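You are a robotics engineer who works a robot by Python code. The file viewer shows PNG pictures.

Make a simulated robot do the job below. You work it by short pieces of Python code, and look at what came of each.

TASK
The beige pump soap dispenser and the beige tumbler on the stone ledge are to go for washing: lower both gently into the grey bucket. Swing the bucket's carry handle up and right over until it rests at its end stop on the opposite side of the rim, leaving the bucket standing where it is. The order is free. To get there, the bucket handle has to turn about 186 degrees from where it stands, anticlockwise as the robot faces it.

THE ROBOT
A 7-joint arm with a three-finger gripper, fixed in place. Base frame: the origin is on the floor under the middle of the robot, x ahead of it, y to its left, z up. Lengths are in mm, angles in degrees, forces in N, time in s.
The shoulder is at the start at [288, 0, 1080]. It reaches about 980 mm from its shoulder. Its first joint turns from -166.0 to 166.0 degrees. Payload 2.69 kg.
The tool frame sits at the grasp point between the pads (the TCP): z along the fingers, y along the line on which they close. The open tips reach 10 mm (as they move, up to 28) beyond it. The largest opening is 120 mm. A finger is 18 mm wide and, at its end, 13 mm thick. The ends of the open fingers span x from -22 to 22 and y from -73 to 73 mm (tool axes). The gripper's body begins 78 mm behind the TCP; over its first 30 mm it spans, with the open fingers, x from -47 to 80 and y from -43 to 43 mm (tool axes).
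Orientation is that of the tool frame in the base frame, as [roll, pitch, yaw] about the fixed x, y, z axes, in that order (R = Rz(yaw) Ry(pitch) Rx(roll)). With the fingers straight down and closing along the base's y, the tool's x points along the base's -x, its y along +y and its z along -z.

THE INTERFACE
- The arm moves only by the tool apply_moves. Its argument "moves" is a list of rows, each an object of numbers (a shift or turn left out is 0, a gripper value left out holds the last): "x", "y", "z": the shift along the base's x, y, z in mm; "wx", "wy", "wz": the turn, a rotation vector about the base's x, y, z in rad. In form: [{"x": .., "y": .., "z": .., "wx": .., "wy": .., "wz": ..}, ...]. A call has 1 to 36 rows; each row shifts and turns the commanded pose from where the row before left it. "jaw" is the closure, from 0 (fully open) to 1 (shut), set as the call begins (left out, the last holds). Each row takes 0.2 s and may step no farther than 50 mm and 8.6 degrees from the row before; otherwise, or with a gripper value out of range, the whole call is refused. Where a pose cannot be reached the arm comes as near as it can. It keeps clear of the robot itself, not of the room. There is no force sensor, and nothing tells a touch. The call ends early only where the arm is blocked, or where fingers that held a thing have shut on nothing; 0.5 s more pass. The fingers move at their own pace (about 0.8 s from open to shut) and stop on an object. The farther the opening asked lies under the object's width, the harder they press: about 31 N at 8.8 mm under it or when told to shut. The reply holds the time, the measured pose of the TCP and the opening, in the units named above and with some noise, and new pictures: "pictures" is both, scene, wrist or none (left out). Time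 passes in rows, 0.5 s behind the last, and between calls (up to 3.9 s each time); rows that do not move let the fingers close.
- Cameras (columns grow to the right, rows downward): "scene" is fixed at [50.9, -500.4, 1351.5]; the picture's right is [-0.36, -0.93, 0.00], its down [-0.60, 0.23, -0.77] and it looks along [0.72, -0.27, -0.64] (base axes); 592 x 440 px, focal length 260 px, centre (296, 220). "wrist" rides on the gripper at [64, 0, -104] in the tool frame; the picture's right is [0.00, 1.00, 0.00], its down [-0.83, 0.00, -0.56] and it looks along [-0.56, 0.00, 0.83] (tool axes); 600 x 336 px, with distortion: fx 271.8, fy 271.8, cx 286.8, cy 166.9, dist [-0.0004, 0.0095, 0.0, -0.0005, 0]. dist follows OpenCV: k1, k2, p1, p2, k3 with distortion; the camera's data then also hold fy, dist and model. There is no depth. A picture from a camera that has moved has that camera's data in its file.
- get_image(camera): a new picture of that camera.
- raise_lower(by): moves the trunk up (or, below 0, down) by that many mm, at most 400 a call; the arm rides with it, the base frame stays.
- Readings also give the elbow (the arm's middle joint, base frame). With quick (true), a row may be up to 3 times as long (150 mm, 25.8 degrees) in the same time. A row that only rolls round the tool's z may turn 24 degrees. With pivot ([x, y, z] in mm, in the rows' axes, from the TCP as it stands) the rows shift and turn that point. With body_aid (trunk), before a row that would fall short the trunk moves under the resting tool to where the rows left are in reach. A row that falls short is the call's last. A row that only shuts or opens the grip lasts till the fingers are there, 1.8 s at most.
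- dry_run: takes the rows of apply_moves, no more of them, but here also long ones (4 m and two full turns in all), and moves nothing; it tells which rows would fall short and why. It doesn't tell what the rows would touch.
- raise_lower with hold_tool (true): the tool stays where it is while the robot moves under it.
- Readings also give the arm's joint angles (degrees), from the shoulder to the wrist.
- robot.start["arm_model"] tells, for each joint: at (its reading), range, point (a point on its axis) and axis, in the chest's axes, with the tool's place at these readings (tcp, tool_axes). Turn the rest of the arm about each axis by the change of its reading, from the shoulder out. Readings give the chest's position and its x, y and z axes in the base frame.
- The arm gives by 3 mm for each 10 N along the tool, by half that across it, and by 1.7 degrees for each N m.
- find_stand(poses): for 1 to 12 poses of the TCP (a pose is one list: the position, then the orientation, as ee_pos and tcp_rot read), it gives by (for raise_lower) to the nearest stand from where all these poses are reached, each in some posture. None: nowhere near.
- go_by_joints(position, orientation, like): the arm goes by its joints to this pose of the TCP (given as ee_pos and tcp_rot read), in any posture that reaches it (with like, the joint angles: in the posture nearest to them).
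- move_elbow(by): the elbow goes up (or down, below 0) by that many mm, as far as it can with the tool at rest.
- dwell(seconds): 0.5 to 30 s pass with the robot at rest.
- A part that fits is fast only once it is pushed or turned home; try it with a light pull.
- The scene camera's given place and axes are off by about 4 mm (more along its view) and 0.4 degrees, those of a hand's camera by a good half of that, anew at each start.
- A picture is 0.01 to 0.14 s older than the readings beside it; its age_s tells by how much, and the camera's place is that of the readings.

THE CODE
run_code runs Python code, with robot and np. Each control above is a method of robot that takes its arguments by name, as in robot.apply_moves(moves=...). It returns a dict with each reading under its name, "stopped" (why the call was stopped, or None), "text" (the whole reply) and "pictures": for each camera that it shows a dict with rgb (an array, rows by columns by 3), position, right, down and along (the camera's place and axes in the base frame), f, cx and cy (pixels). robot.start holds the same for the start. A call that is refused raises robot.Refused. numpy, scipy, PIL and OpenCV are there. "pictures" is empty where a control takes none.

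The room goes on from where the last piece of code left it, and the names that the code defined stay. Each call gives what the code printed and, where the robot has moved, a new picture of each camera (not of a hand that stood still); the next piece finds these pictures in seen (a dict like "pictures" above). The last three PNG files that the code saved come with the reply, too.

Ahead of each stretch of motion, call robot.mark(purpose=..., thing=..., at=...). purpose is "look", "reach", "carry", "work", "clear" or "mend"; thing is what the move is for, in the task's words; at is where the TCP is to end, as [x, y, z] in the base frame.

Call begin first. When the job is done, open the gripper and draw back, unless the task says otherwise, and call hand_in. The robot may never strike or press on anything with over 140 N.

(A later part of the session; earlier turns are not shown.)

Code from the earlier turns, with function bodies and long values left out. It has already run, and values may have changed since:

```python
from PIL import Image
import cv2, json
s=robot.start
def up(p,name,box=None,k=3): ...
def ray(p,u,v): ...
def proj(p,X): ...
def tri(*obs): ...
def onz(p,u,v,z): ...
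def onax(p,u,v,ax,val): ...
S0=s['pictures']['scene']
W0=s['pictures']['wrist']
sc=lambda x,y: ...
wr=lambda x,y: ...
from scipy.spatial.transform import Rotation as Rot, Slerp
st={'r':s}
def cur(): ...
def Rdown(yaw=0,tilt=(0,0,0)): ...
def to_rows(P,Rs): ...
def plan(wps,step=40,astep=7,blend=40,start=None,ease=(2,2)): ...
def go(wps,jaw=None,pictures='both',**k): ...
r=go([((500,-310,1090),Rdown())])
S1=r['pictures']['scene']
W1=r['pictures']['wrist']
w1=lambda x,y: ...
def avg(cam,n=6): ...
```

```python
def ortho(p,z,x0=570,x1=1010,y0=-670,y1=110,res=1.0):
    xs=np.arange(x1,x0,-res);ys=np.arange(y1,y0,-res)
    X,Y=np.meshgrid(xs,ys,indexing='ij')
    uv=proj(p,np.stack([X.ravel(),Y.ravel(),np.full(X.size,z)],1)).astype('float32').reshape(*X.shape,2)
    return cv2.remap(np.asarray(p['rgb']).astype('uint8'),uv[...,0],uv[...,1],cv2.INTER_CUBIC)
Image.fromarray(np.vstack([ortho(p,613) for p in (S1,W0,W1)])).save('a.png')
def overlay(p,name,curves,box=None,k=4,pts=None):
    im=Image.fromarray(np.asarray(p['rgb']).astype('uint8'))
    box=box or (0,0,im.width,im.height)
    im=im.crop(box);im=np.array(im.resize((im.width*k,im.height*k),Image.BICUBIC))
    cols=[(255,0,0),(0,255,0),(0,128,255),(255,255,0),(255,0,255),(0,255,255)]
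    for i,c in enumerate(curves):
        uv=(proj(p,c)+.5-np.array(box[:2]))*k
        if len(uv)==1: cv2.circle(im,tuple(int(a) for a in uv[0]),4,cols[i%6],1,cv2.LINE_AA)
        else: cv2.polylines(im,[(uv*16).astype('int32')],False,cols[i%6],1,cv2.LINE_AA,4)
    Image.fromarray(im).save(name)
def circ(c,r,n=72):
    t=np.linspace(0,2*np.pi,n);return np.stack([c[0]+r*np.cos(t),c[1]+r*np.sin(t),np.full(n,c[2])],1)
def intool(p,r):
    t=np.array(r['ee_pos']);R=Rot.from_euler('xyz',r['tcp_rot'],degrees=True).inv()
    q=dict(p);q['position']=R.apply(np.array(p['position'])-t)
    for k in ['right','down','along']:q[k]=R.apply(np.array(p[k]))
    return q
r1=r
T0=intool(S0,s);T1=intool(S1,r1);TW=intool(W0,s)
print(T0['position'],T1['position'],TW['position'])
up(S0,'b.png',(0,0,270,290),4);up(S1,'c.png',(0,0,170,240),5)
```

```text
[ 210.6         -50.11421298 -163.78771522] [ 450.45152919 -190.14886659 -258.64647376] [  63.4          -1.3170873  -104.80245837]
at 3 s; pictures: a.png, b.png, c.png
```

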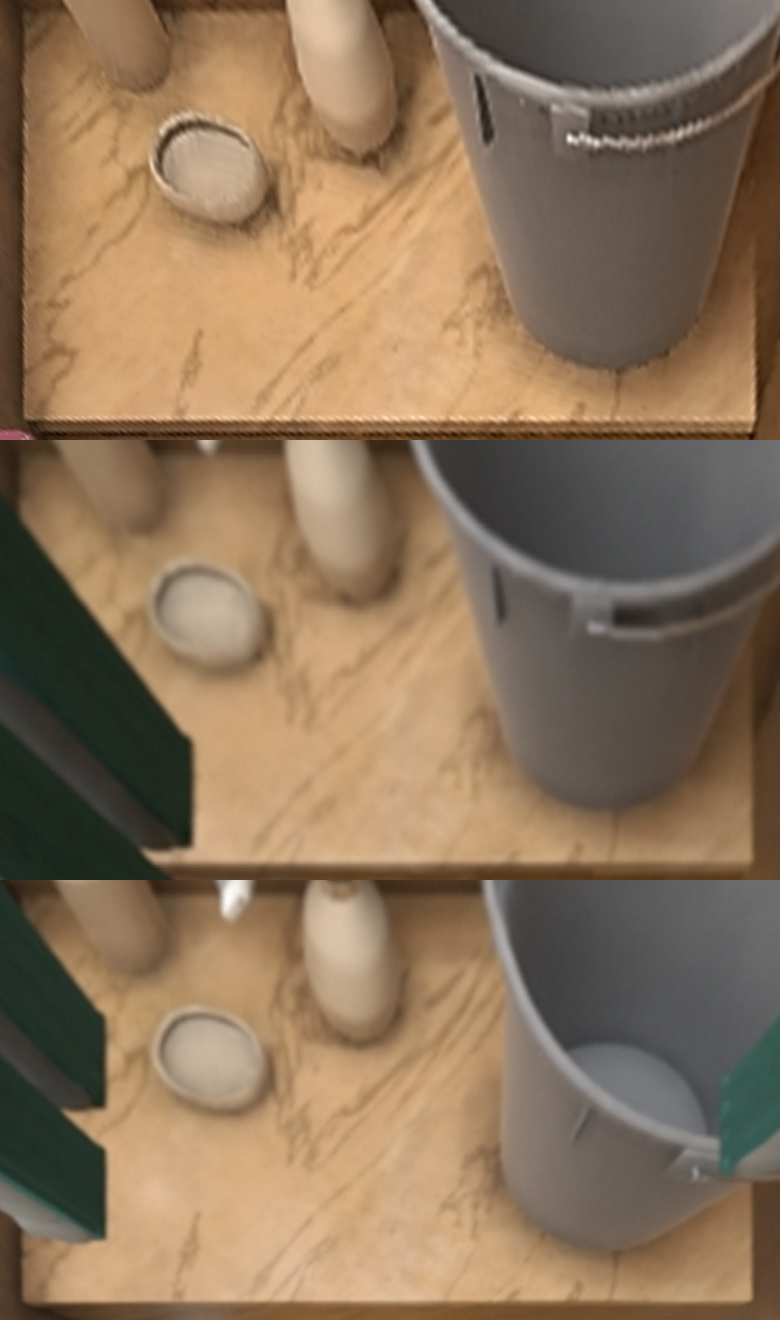

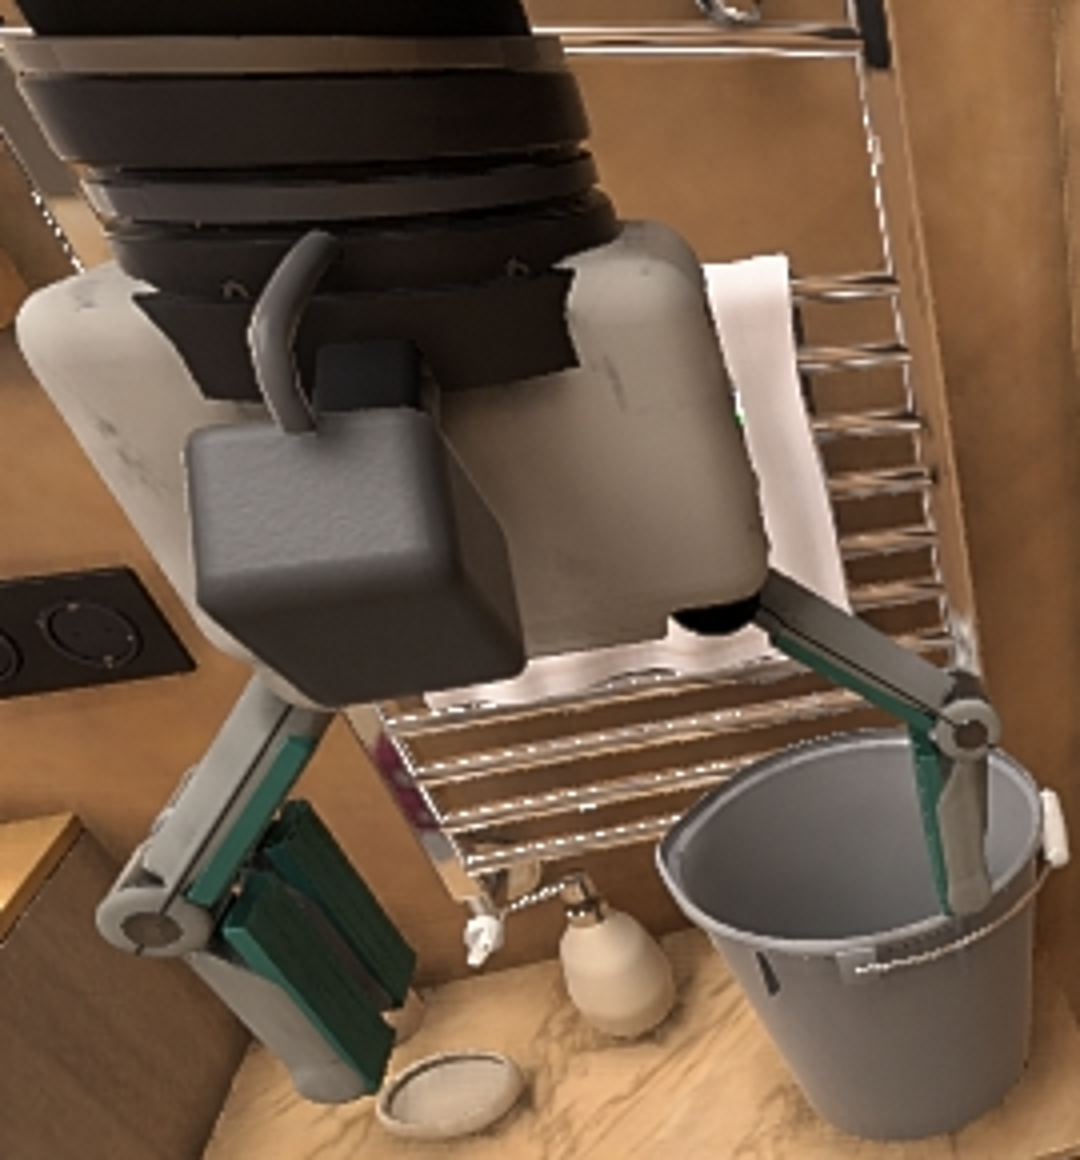

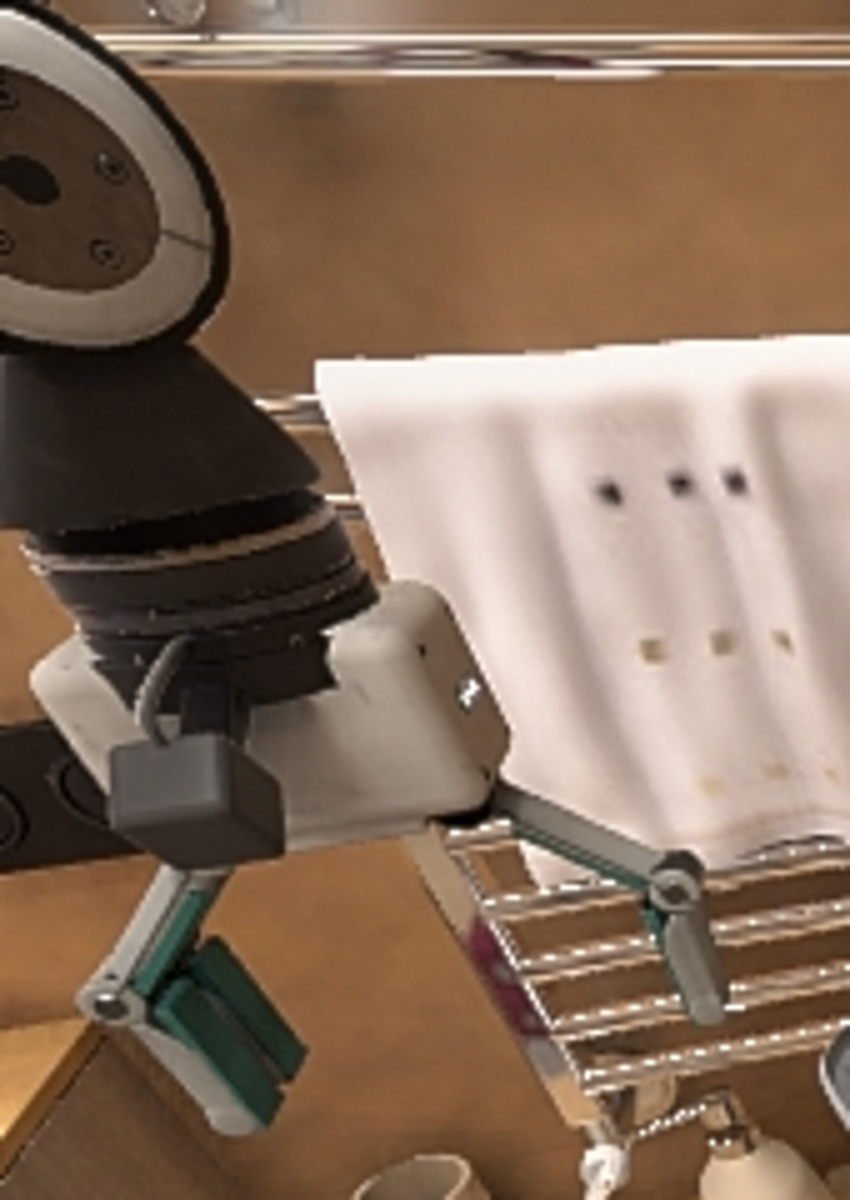

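```python
t0=lambda x,y:(T0,x/4-.5,y/4-.5); t1=lambda x,y:(T1,x/5-.5,y/5-.5); tw=lambda x,y:(TW,x/3-.5,y/3-.5)
print('knuckle +y',tri(t0(150,932),t1(110,1005),tw(1668,485)))
print('knuckle -y',tri(t0(965,733),t1(674,890),tw(150,593)))
print('pad tip +y near',tri(t0(378,1092),t1(268,1130),tw(1290,310)))
print('pad tip +y far',tri(t0(416,962),t1(308,1048),tw(1216,545)))
print('pad top +y near',tri(t0(243,940),t1(172,1020),tw(1505,475)))
for n,a,b in [('cam top L',(190,432),(110,745)),('cam top R',(425,410),(228,733)),('cam out L',(195,590),(110,820)),('cam out R',(455,560),(228,810)),('cam low L',(315,708),(180,870)),('cam low R',(525,668),(285,853)),('cable',(255,340),(140,700)),('body top R',(690,240),(425,590)),('body top L',(18,315),(30,680)),('body low R',(765,590),(490,800))]:
    print(n,tri(t0(*a),t1(*b)))
for n,a in [('ring L',(5,40)),('ring R',(560,38)),('ring2 R',(615,225)),('ring2 L',(105,245))]: print(n,onax(*t0(*a),0,0))
for n,a in [('cone R',(320,475)),('cone top R',(190,345)),('joint R',(230,250)),('joint c',(30,180)),('ring L',(22,545)),('ring R',(335,505))]: print(n,onax(*t1(*a),0,0),onax(*t1(*a),0,55))
overlay(S1,'a.png',[circ((728,-497,868),125),circ((732,-497,613),90)],(150,165,290,295),8)
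overlay(W0,'b.png',[circ((728,-497,868),125),circ((732,-497,613),90)],(190,150,350,300),7)
overlay(W1,'c.png',[circ((728,-497,868),125),circ((732,-497,613),90)],(60,80,280,280),5)
```

```text
knuckle +y (array([ 25. ,  68.7, -43.5]), [0.5, 0.9, 1.0])
knuckle -y (array([  7.4, -75.2, -40.7]), [1.2, 0.4, 1.6])
pad tip +y near (array([20.3, 59.3, 10.1]), [1.5, 1.4, 2.1])
pad tip +y far (array([-20.9,  58. ,   8.3]), [1.0, 1.1, 2.1])
pad top +y near (array([ 20.3,  61.4, -34.2]), [1.3, 2.0, 2.1])
cam top L (array([  75.1,    3.3, -132.2]), [0.3, 0.3])
cam top R (array([  68.7,  -15.8, -130.1]), [0.9, 0.9])
cam out L (array([ 9.880e+01, -1.000e-01, -1.246e+02]), [0.7, 0.7])
cam out R (array([  93.4,  -18.6, -121.8]), [1.3, 1.3])
cam low L (array([ 66.3,  10.8, -97.3]), [0.6, 0.6])
cam low R (array([  74.3,  -15.2, -101.5]), [1.0, 1.0])
cable (array([  64.9,   -2.3, -138. ]), [0.2, 0.2])
body top R (array([  -7.8,  -44.6, -135.8]), [0.3, 0.3])
body top L (array([  42.7,   25.7, -138.4]), [0.2, 0.2])
body low R (array([ 17.4, -42.7, -84.1]), [0.6, 0.6])
ring L [   0.    28.9 -161.7]
ring R [   0.   -34.7 -161.8]
ring2 R [   0.   -34.6 -139. ]
ring2 L [   0.    30.6 -139.5]
cone R [   0.   -36.9 -168.7] [  55.   -55.6 -179.6]
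cone top R [  -0.   -24.7 -199.1] [  55.   -44.9 -206.4]
joint R [   0.   -42.4 -217.9] [  55.   -60.4 -222.9]
joint c [   0.   -12.2 -232.3] [  55.   -34.  -235.5]
ring L [   0.    31.7 -158.2] [  55.     4.6 -170.5]
ring R [   0.   -36.7 -161.3] [  55.   -55.5 -173.2]
at 3 s; pictures: a.png, b.png, c.png
```

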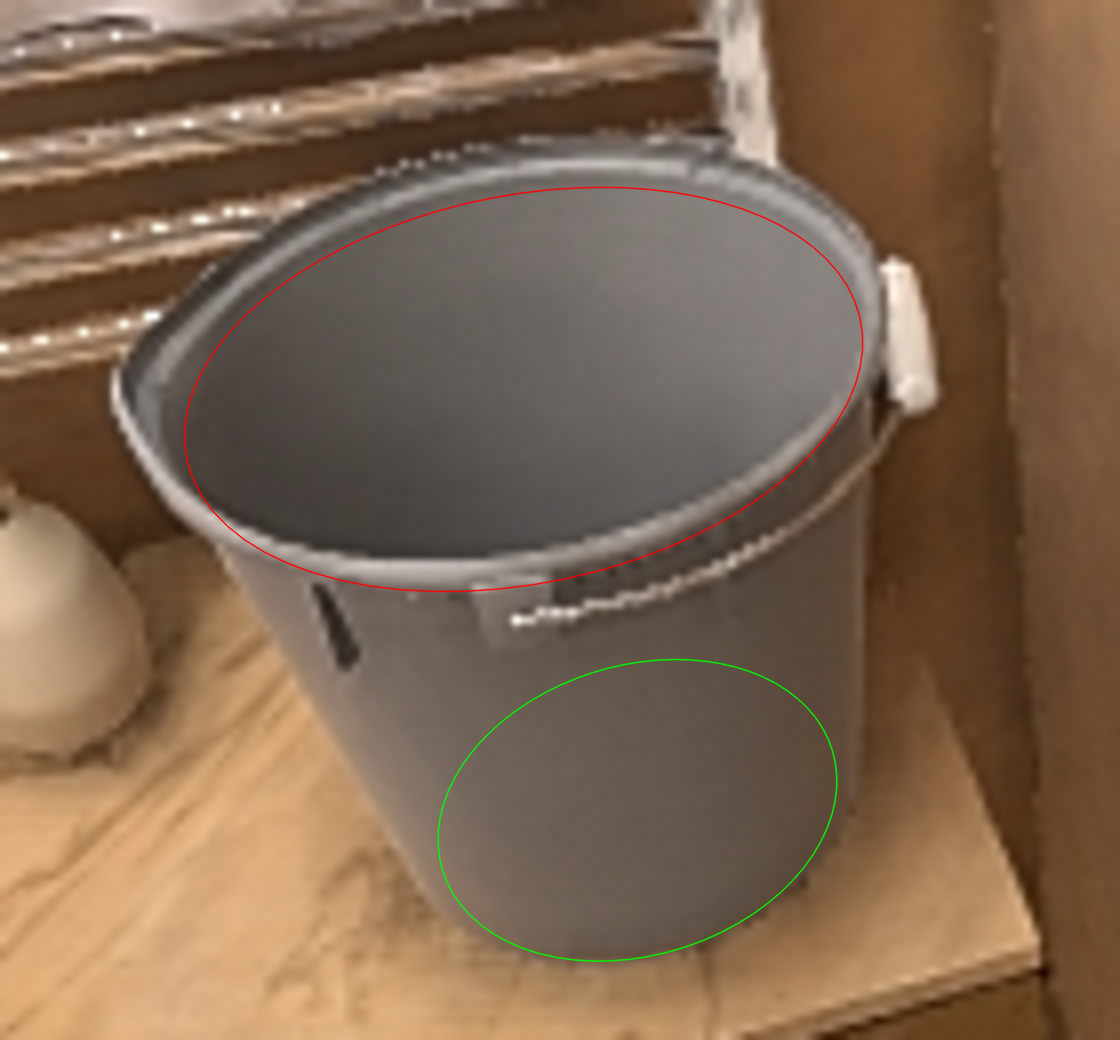

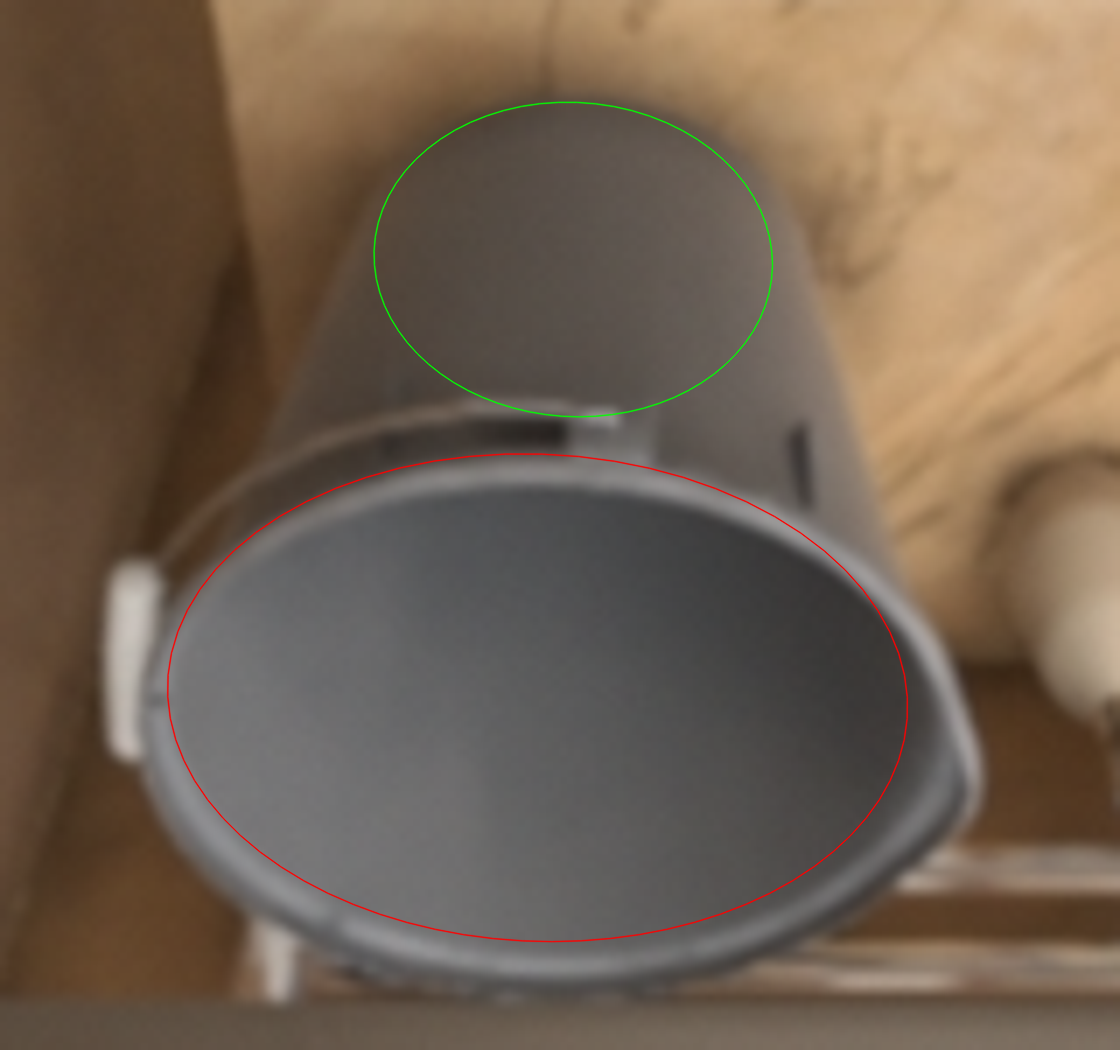

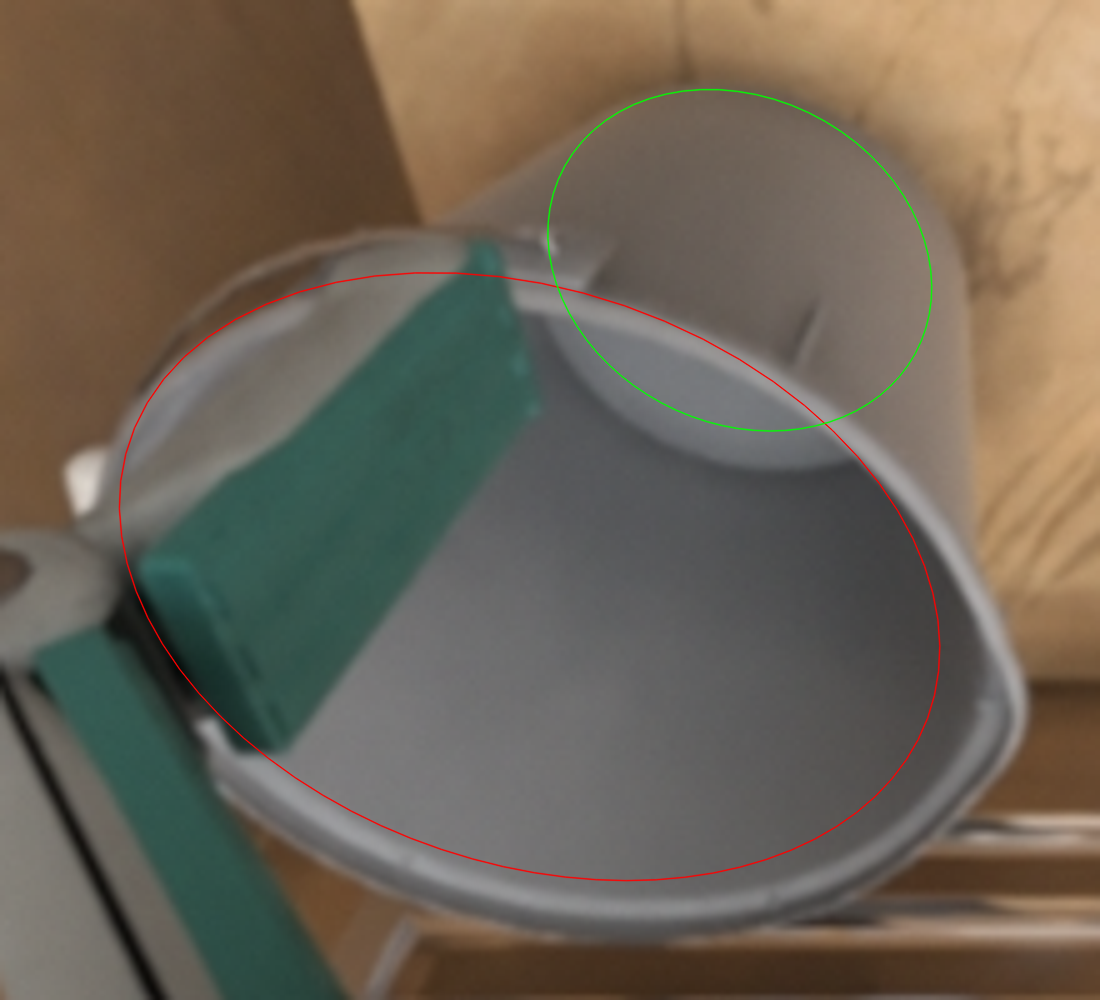

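```python
from scipy.optimize import least_squares
def pp(p,box,k,pts): return [(p,x/k-.5+box[0],y/k-.5+box[1]) for x,y in pts]
rim=pp(S1,(150,165),8,[(300,556),(450,572),(600,545),(750,485),(840,412),(876,310),(830,205),(750,160),(620,147),(480,165),(350,208)])\
 +pp(W0,(190,150),7,[(540,472),(400,486),(270,540),(180,622),(152,720),(190,840),(300,932),(420,968),(560,977),(700,958),(700,492),(820,545)])\
 +pp(W1,(60,80),5,[(560,300),(680,330),(780,382),(860,445),(240,780),(330,842),(450,895),(600,922),(760,912),(150,410),(230,335),(300,305)])
base=pp(S1,(150,165),8,[(470,925),(530,952),(600,962),(700,950),(780,905),(835,845)])+pp(W0,(190,150),7,[(570,97),(480,112),(410,152),(660,112),(730,152),(770,200)])+pp(W1,(60,80),5,[(720,86),(640,97),(800,102),(870,138),(925,195),(955,255)])
flo=pp(W1,(60,80),5,[(560,335),(600,390),(680,447),(770,469),(850,462)])
def rr(o,c,z,r):
    oo,d=ray(*o);X=oo+d*(z-oo[2])/d[2];return np.hypot(*(X[:2]-c))-r
def res(q):
    c=q[:2];return [rr(o,c,q[2],q[3]) for o in rim]+[rr(o,c,613,q[4]) for o in base]+[rr(o,c,q[5],q[4]-2) for o in flo]
f=least_squares(res,[735,-495,870,130,95,618]);print(f.x.round(1),np.round(f.fun,1))
B=f.x
print('far pivot?',onz(*pp(W1,(60,80),5,[(205,727)])[0],855))
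for z in (845,850,855):
    print(z,'grip S',[onz(*o,z) for o in pp(S1,(150,165),8,[(915,397),(895,270)])],'W0',[onz(*o,z) for o in pp(W0,(190,150),7,[(135,580),(125,745)])])
    print(' wire W0',[onz(*o,z) for o in pp(W0,(190,150),7,[(612,420),(500,408),(400,420),(300,455),(220,505),(165,560)])])
    print(' wire W1',[onz(*o,z) for o in pp(W1,(60,80),5,[(548,242),(400,232),(300,252),(230,285),(175,335)])])
print('spout',[onz(*o,B[2]) for o in pp(S1,(150,165),8,[(118,390)])+pp(W0,(190,150),7,[(972,795)])+pp(W1,(60,80),5,[(1018,725)])])
```

```text
[ 743.6 -496.8  869.7  135.   103.2  612.4] [-2.3 -3.  -5.  -2.4 -0.1 -0.4  6.3 10.5  5.3 -0.1 -2.5 -0.5 -0.9 -2.3
 -2.1 -2.9 -0.   2.8 -1.  -5.  -4.8  2.   2.8  2.   4.1  3.8  3.2 -2.1
 -2.2 -1.6 -2.6 -0.8 -1.   1.2  1.8 -4.1 -3.4 -1.6  2.9  2.3  1.6  0.8
  0.2 -0.8  0.9 -0.3 -2.2 -0.1 -0.5  0.3  1.3  1.1  1.2 -3.6 -2.6  0.2
  1.9  4.6]
far pivot? [ 787.4 -634.4  855. ]
845 grip S [array([ 685.5, -634.1,  845. ]), array([ 772.7, -649.4,  845. ])] W0 [array([ 683.2, -632.7,  845. ]), array([ 768.7, -649.6,  845. ])]
 wire W0 [array([ 610.6, -470.9,  845. ]), array([ 605.5, -506.1,  845. ]), array([ 610.7, -537.9,  845. ]), array([ 625.8, -571. ,  845. ]), array([ 648. , -599.5,  845. ]), array([ 673.6, -621.2,  845. ])]
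 wire W1 [array([ 605. , -475.6,  845. ]), array([ 602.1, -516.4,  845. ]), array([ 608.5, -546.5,  845. ]), array([ 619.1, -570.1,  845. ]), array([ 635.7, -592.2,  845. ])]
850 grip S [array([ 679.3, -632.8,  850. ]), array([ 765.5, -647.9,  850. ])] W0 [array([ 677.7, -630.7,  850. ]), array([ 762.3, -647.4,  850. ])]
 wire W0 [array([ 606. , -470.7,  850. ]), array([ 601. , -505.4,  850. ]), array([ 606. , -536.9,  850. ]), array([ 621. , -569.7,  850. ]), array([ 643. , -597.9,  850. ]), array([ 668.3, -619.3,  850. ])]
 wire W1 [array([ 602.6, -473.3,  850. ]), array([ 599.8, -513.5,  850. ]), array([ 606.1, -543.2,  850. ]), array([ 616.5, -566.4,  850. ]), array([ 632.9, -588.2,  850. ])]
855 grip S [array([ 673. , -631.5,  855. ]), array([ 758.4, -646.4,  855. ])] W0 [array([ 672.3, -628.6,  855. ]), array([ 755.9, -645.1,  855. ])]
 wire W0 [array([ 601.3, -470.5,  855. ]), array([ 596.4, -504.8,  855. ]), array([ 601.4, -535.9,  855. ]), array([ 616.2, -568.4,  855. ]), array([ 638. , -596.2,  855. ]), array([ 663. , -617.4,  855. ])]
 wire W1 [array([ 600.2, -470.9,  855. ]), array([ 597.4, -510.5,  855. ]), array([ 603.6, -539.8,  855. ]), array([ 613.9, -562.7,  855. ]), array([ 630. , -584.2,  855. ])]
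spout [array([ 764.9, -349.7,  869.7]), array([ 764.1, -346.7,  869.7]), array([ 770.5, -348.3,  869.7])]
at 3 s; pictures: none, as the robot has not moved
```

```python
RT=Rdown(0,(0,-15,0))
robot.mark(purpose='reach',thing='beige tumbler',at=[810,-105,880])
r=go([((810,-105,880),RT)],step=45)
r2=r;S2=r['pictures']['scene'];W2=r['pictures']['wrist']
up(S2,'a.png',(0,40,320,340),4);up(W2,'b.png',None,3)
```

```text
12 rows None
time_s: 5.8
ee_pos: [810.1, -103.7, 880.3]
tcp_rot: [-179.9, 14.9, 179.8]
finger_gap: 119.8
joint angles: [20.9, 34.4, 10.4, 113.5, -8.5, 18.0, -5.1]
elbow: [526.8, -83.5, 1381.5]
joints allow a turn about the tool's z of: [240.0, -220.0]
trunk travel left (down, up): [-377.0, 209.0]
chest position: [289.9, 0.6, 1077.3]
chest axes: [[1.0, -0.0001, -0.0011], [0.0001, 1.0, 0.0], [0.0011, 0.0, 1.0]]
at 6 s; pictures: scene, wrist, a.png, b.png
```

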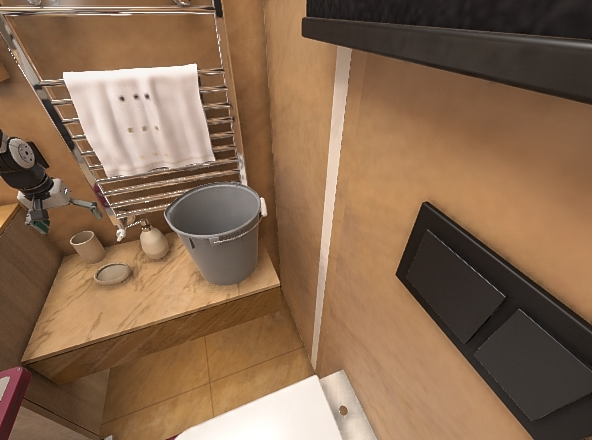

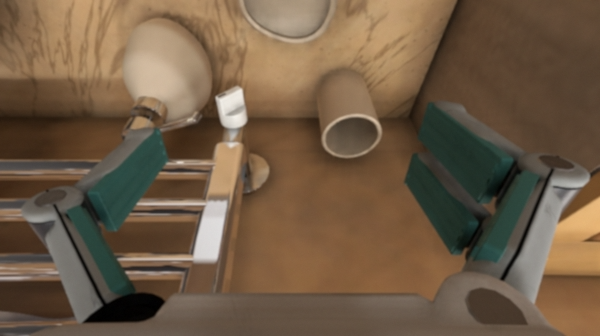

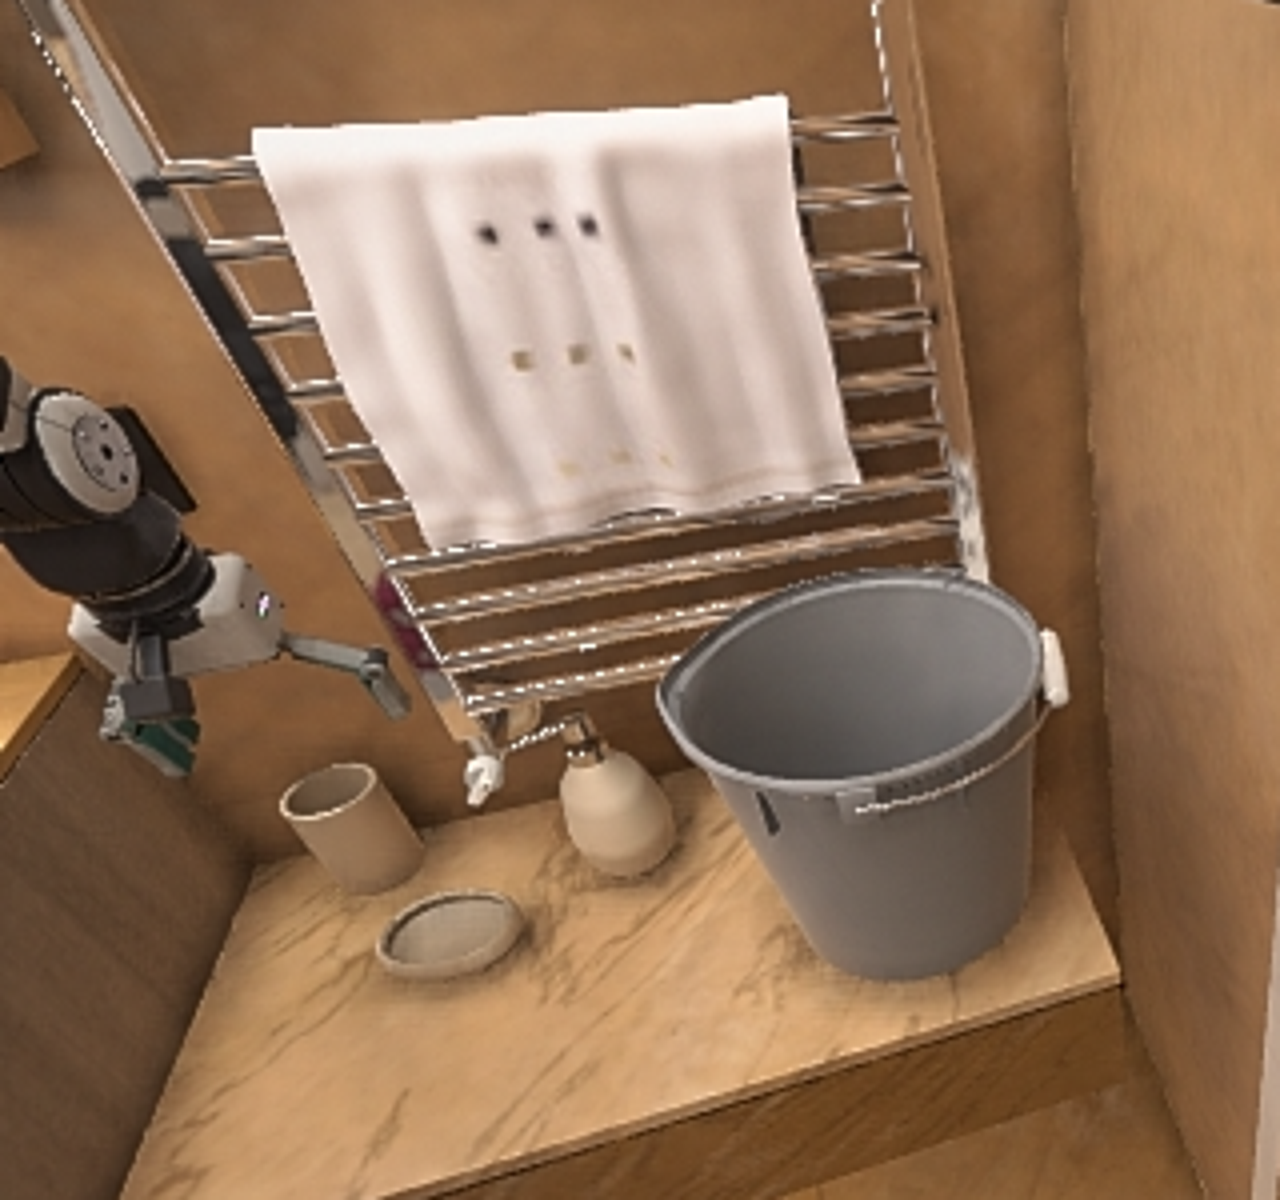

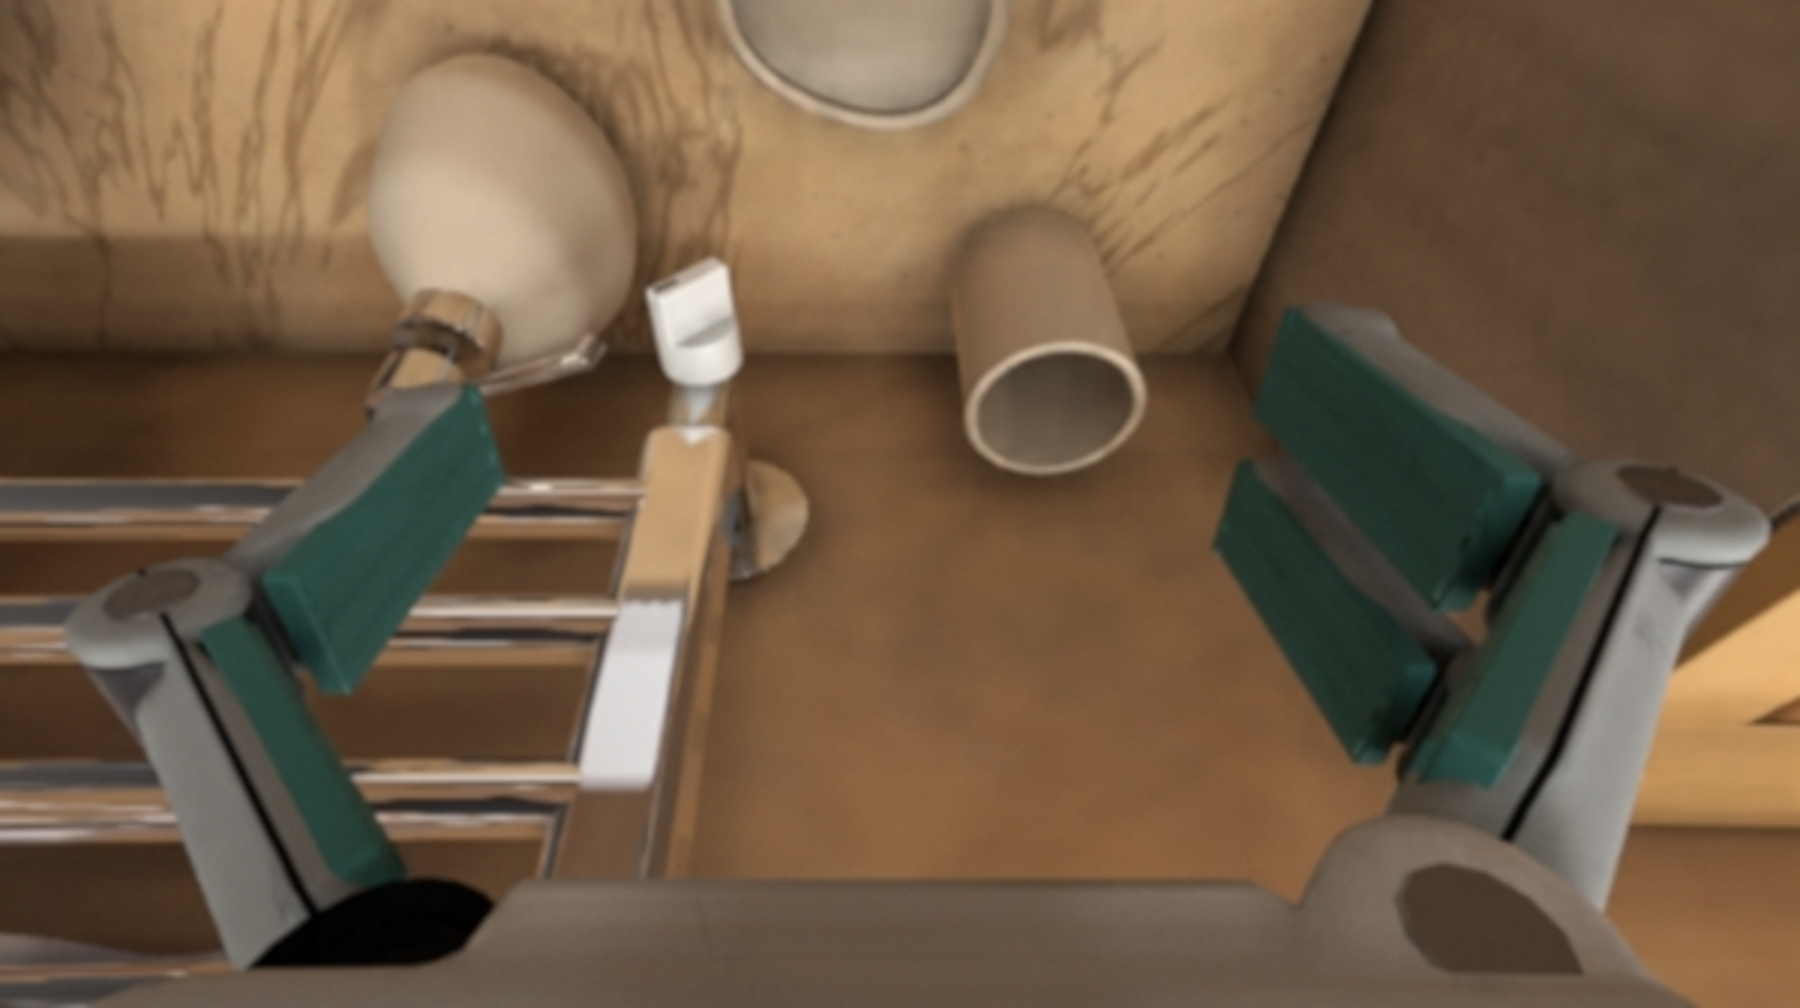

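```python
w2=lambda x,y:(W2,x/3-.5,y/3-.5)
trim=[w2(*a) for a in [(1070,346),(1030,352),(990,378),(972,415),(985,450),(1040,470),(1090,461),(1128,428),(1141,392),(1120,357)]]+pp(W1,(280,140),7,[(870,560),(800,572),(755,605),(738,645),(765,688),(820,698),(890,675),(930,630),(928,585)])+[wr(*a) for a in [(1190,659),(1140,672),(1121,700),(1160,727),(1210,715),(1231,683)]]
def ell(c,a,b,th,n=72):
    t=np.linspace(0,2*np.pi,n);th=np.radians(th);u=np.array([np.cos(th),np.sin(th),0]);v=np.array([-np.sin(th),np.cos(th),0])
    return np.array(c)+np.outer(a*np.cos(t),u)+np.outer(b*np.sin(t),v)
def res(q):
    out=[]
    for o in trim:
        oo,d=ray(*o);t=(q[2]-oo[2])/d[2];X=(oo+d*t)[:2]-q[:2];th=np.radians(q[5])
        u=X@[np.cos(th),np.sin(th)];v=X@[-np.sin(th),np.cos(th)]
        out.append((np.hypot(u/q[3],v/q[4])-1)*30*400/t)
    return out
f=least_squares(res,[945,-27,715,35,28,100]);print(f.x.round(1),np.round(f.fun,1));TU=f.x
print('corner',tri(wr(1262,622),w1(1272,648),w2(1228,352)))
print('valve tip',tri(wr(1008,628),pp(W1,(280,140),7,[(515,490)])[0],w2(718,260)))
print('rad bot',tri(wr(1008,722),pp(W1,(280,140),7,[(497,660)])[0],w2(690,430)))
print('collar front',tri(pp(W1,(280,140),7,[(232,524)])[0],w2(445,290)))
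print('nozzle',tri(pp(W1,(280,140),7,[(435,590)])[0],w2(595,352),pp(S1,(60,190),10,[(660,385)])[0]))
for z in (610,613,616):print([onz(*w2(x,353),z) for x in (100,800,1228)],onz(*w1(1000,648),z))
print('bars W2',[onax(*w2(560,y),0,925) for y in (508,630,797)])
print('bars W1',[onax(*w1(900,y),0,925) for y in (740,790,853)])
print('bars S',[onax(S2,x/4-.5,y/4+39.5,0,925) for x,y in ((470,708),(445,665),(420,617),(165,175),(890,125))])
print('towel',[onax(S2,x/4-.5,y/4+39.5,0,908) for x,y in ((252,130),(785,97),(430,550),(860,485))])
Image.fromarray(np.vstack([ortho(p,613,780,1010,-400,110,.5) for p in (W1,W2)])).save('a.png')
overlay(W2,'b.png',[ell(TU[:3],TU[3]+2,TU[4]+2,TU[5]),ell((*TU[:2],613),TU[3]+2,TU[4]+2,TU[5])],(100,0,420,180),5)
```

```text
[954.9 -23.1 708.2  35.1  35.7  78.8] [-1.1 -0.1  0.1  0.3  0.4  0.2  0.9 -0.8 -0.3 -0.1  1.2  0.8 -0.  -0.7
 -0.9 -1.  -0.8 -0.1  1.3  0.  -0.  -0.7 -0.3  1.   0.9]
corner (array([1002.3,   96.6,  606.2]), [0.5, 1.4, 1.2])
valve tip (array([ 872.2, -153.4,  722.7]), [0.3, 1.0, 1.1])
rad bot (array([ 905.4, -161.8,  768. ]), [2.2, 2.4, 2.6])
collar front (array([ 882.3, -247.6,  727.4]), [0.0, 0.0])
nozzle (array([ 882.1, -189. ,  760.8]), [4.5, 0.2, 4.3])
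[array([1003.5, -520.4,  610. ]), array([1001.7, -139.5,  610. ]), array([1001.1,   94. ,  610. ])] [ 998.2 -172.4  610. ]
[array([1001.1, -516.9,  613. ]), array([ 999.4, -139.2,  613. ]), array([998.8,  92.4, 613. ])] [ 995.4 -173.1  613. ]
[array([ 998.7, -513.4,  616. ]), array([ 997. , -138.9,  616. ]), array([996.4,  90.7, 616. ])] [ 992.5 -173.8  616. ]
bars W2 [array([ 925. , -205.1,  788.7]), array([ 925. , -193.4,  836. ]), array([ 925. , -181.2,  885.3])]
bars W1 [array([ 925. , -279.3,  785. ]), array([ 925. , -281. ,  829.3]), array([ 925. , -282.8,  878. ])]
bars S [array([ 925. , -171.8,  787.6]), array([ 925. , -171.2,  833.9]), array([ 925. , -172.6,  881.6]), array([ 925. , -169.4, 1204.1]), array([ 925. , -604.4, 1204.1])]
towel [array([ 908. , -229.6, 1227.3]), array([ 908. , -535.9, 1227.8]), array([ 908. , -208.1,  945.1]), array([ 908. , -529.7,  941.7])]
at 6 s; pictures: a.png, b.png
```

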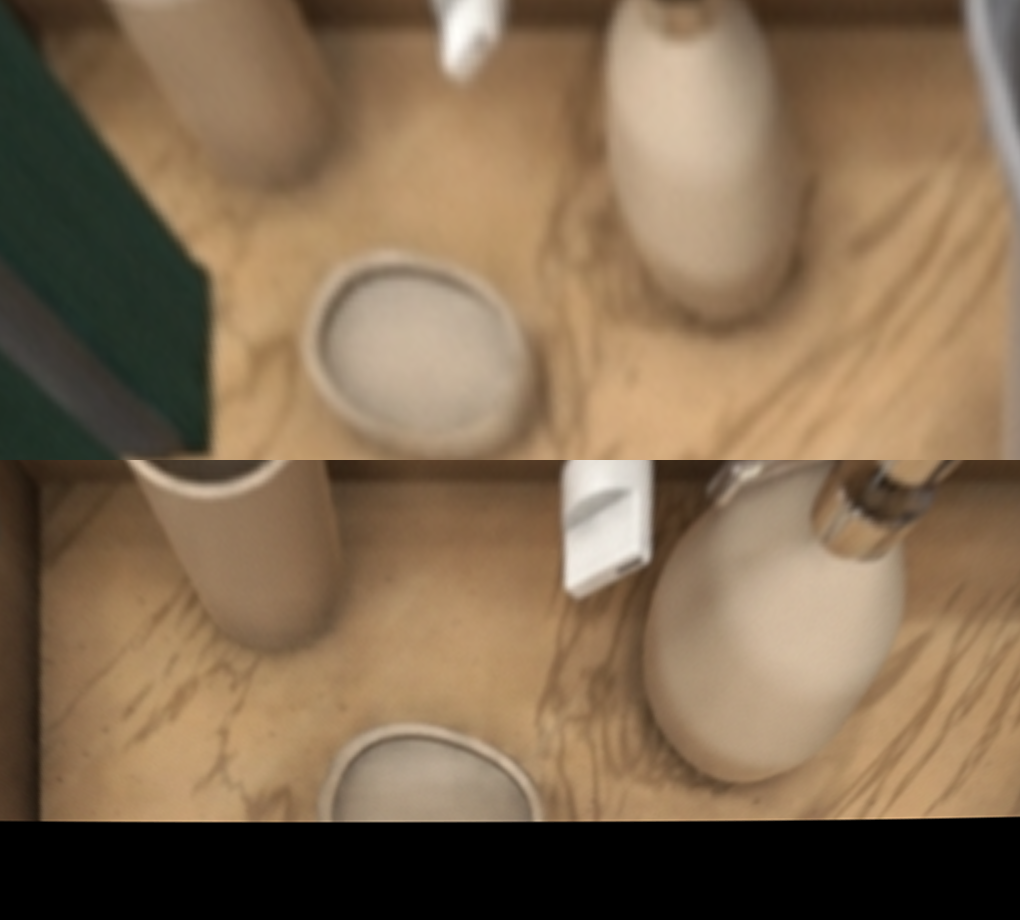

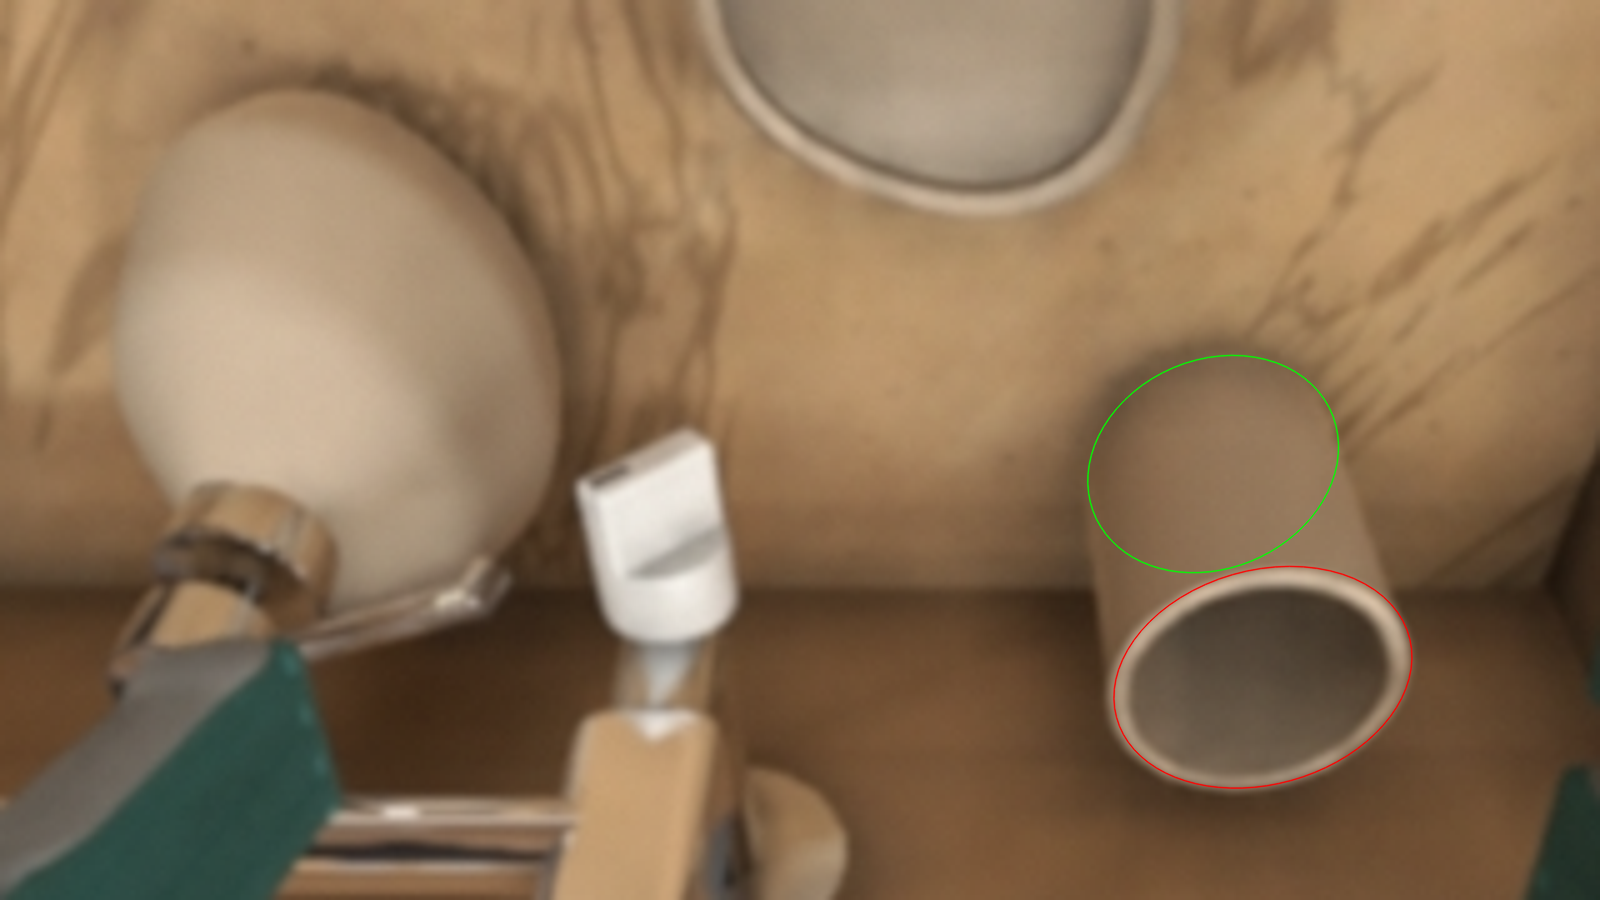

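```python
from scipy.ndimage import gaussian_filter as gf
def hp(im,a=2,b=9):
    g=np.log(im.astype('float32').mean(2)+10);return (gf(g,a)-gf(g,b)).astype('float32')
Z0=609
views={'S':S1,'W0':W0,'W1':W1,'W2':W2}
O={k:hp(ortho(p,Z0,540,1040,-700,140)) for k,p in views.items()}
def match(ref,oth,i,j,h=22,m=12):
    t=O[ref][i-h:i+h+1,j-h:j+h+1];w=O[oth][i-h-m:i+h+m+1,j-h-m:j+h+m+1]
    c=cv2.matchTemplate(w,t,cv2.TM_CCOEFF_NORMED);a,b=np.unravel_index(c.argmax(),c.shape)
    if min(a,b)==0 or max(a,b)==2*m:return None
    da=.5*(c[a-1,b]-c[a+1,b])/(c[a-1,b]-2*c[a,b]+c[a+1,b]);db=.5*(c[a,b-1]-c[a,b+1])/(c[a,b-1]-2*c[a,b]+c[a,b+1])
    return c.max(),a+da-m,b+db-m
tracks=[]
for (x,y,vs) in [(590,-643,'S W0'),(590,86,'S'),(640,-80,'S'),(610,-160,'S W0'),(700,-350,'S W0'),(745,-190,'S W0'),(780,-200,'S W0'),(790,-290,'S W0'),(605,-480,'S W0'),(850,-183,'S W0 W2'),(880,-178,'W0 W2'),(890,0,'W2'),(850,-350,'W2'),(620,-430,'S W0'),(660,50,'S'),(760,-240,'S W0'),(905,-175,'W2')]:
    i,j=1040-x,140-y;tr={'W1':proj(W1,(x,y,Z0))[0]}
    for v in vs.split():
        m=match('W1',v,i,j,h=18);print((x,y),v,None if m is None else np.round(m,2))
        if m and m[0]>.75: tr[v]=proj(views[v],(x-m[1],y-m[2],Z0))[0]
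    if len(tr)>1:tracks.append(((x,y),tr))
tracks.append(((1000,95),{'W0':np.array(wr(1262,622)[1:]),'W1':np.array(w1(1272,648)[1:]),'W2':np.array(w2(1228,352)[1:]),'S':np.array(sc(255,466)[1:])}))
def adj(p,e):
    M=np.stack([p['right'],p['down'],p['along']],1);q=dict(p);q['position']=np.array(p['position'])+M@e[:3]
    M2=M@Rot.from_rotvec(np.radians(e[3:6])).as_matrix();q['right'],q['down'],q['along']=M2.T;return q
def res(q):
    V={k:adj(p,q[:6] if k=='S' else q[6:12]) for k,p in views.items()};out=list(q[:6]/[4,4,6,.4,.4,.4])+list(q[6:12]/[2,2,3,.2,.2,.2])
    for n,(xy,tr) in enumerate(tracks):
        for k,uv in tr.items(): out+=list((proj(V[k],(*q[13+2*n:15+2*n],q[12]))[0]-uv)/.4)
    return out
f=least_squares(res,np.r_[np.zeros(12),609,np.ravel([t[0] for t in tracks])],loss='soft_l1');print(f.x[:13].round(2),f.cost,np.sqrt(np.diag(np.linalg.inv(f.jac.T@f.jac)))[:13].round(2),f.x[13:17],f.x[-2:])
ES,EW,ZL=f.x[:6],f.x[6:12],f.x[12]
```

```text
(590, -643) S [0.78 6.07 0.85]
(590, -643) W0 [ 0.93  2.05 -0.38]
(590, 86) S [ 0.78 -6.44 -0.07]
(640, -80) S [ 0.99 -4.08  1.01]
(610, -160) S [ 0.99 -2.14  0.12]
(610, -160) W0 [ 0.99 -0.31 -1.48]
(700, -350) S [ 0.97 -3.09  1.44]
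(700, -350) W0 [ 0.96 -0.86 -1.06]
(745, -190) S [ 0.97 -4.53  1.8 ]
(745, -190) W0 [ 0.97 -0.7  -1.07]
(780, -200) S [ 0.98 -3.33  1.19]
(780, -200) W0 [ 0.98 -0.62 -0.93]
(790, -290) S [ 0.98 -3.76  2.21]
(790, -290) W0 [ 0.97 -0.09 -1.02]
(605, -480) S [ 0.95 -0.95  1.3 ]
(605, -480) W0 [ 0.97  1.28 -1.36]
(850, -183) S [ 0.94 -4.41  2.08]
(850, -183) W0 [ 0.93 -1.49 -0.33]
(850, -183) W2 [ 0.24 -8.26  0.98]
(880, -178) W0 [ 0.95 -1.29 -1.34]
(880, -178) W2 [ 0.89 -3.63  0.65]
(890, 0) W2 None
(850, -350) W2 None
(620, -430) S [ 0.89 -0.25  0.87]
(620, -430) W0 [ 0.91  0.53 -1.81]
(660, 50) S None
(760, -240) S [ 0.98 -4.27  1.79]
(760, -240) W0 [ 0.96  0.13 -0.92]
(905, -175) W2 [ 0.85 -0.52  1.15]
[ 1.0300e+00 -7.2000e-01 -6.4000e-01  8.0000e-02 -2.0000e-01 -3.1000e-01
  2.4000e-01  6.0000e-02 -2.4400e+00 -8.0000e-02 -1.2000e-01  6.0000e-02
  6.1192e+02] 8.813660373154562 [3.02 3.22 4.04 0.22 0.18 0.17 1.92 1.87 2.91 0.13 0.11 0.15 3.22] [ 587.90612354 -643.59164852  590.22319859   84.34710936] [999.16032548  92.97511585]
at 6 s; pictures: none, as the robot has not moved
```

```python
zt=RT.apply([0,0,1]);G=np.array([953,-24,685.])
pre=G-zt*70
print(robot.dry_run(moves=plan([((865,-45,825),RT),(pre,RT),(G,RT)]))['text'])
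robot.mark(purpose='reach',thing='beige tumbler',at=G.tolist())
r=go([((870,-45,825),RT),(pre,RT)],jaw=0.12,step=38)
r3=r;S3=r['pictures']['scene'];W3=r['pictures']['wrist']
up(S3,'a.png',(20,140,200,300),6)
overlay(W3,'b.png',[circ(TU[:3],37.4),circ((*TU[:2],611),37.4)],None,3)
```

```text
every row is in reach
8 rows None
time_s: 7.9
ee_pos: [931.6, -24.7, 752.6]
tcp_rot: [-179.8, 15.2, -179.6]
finger_gap: 105.9
joint angles: [5.0, 59.0, 4.0, 87.0, -8.2, 19.0, 3.7]
elbow: [643.5, -24.5, 1245.9]
joints allow a turn about the tool's z of: [220.0, -220.0]
trunk travel left (down, up): [-377.0, 209.0]
chest position: [290.0, 0.7, 1077.3]
chest axes: [[1.0, 0.0001, -0.0012], [-0.0001, 1.0, -0.0001], [0.0012, 0.0001, 1.0]]
at 8 s; pictures: scene, wrist, a.png, b.png
```

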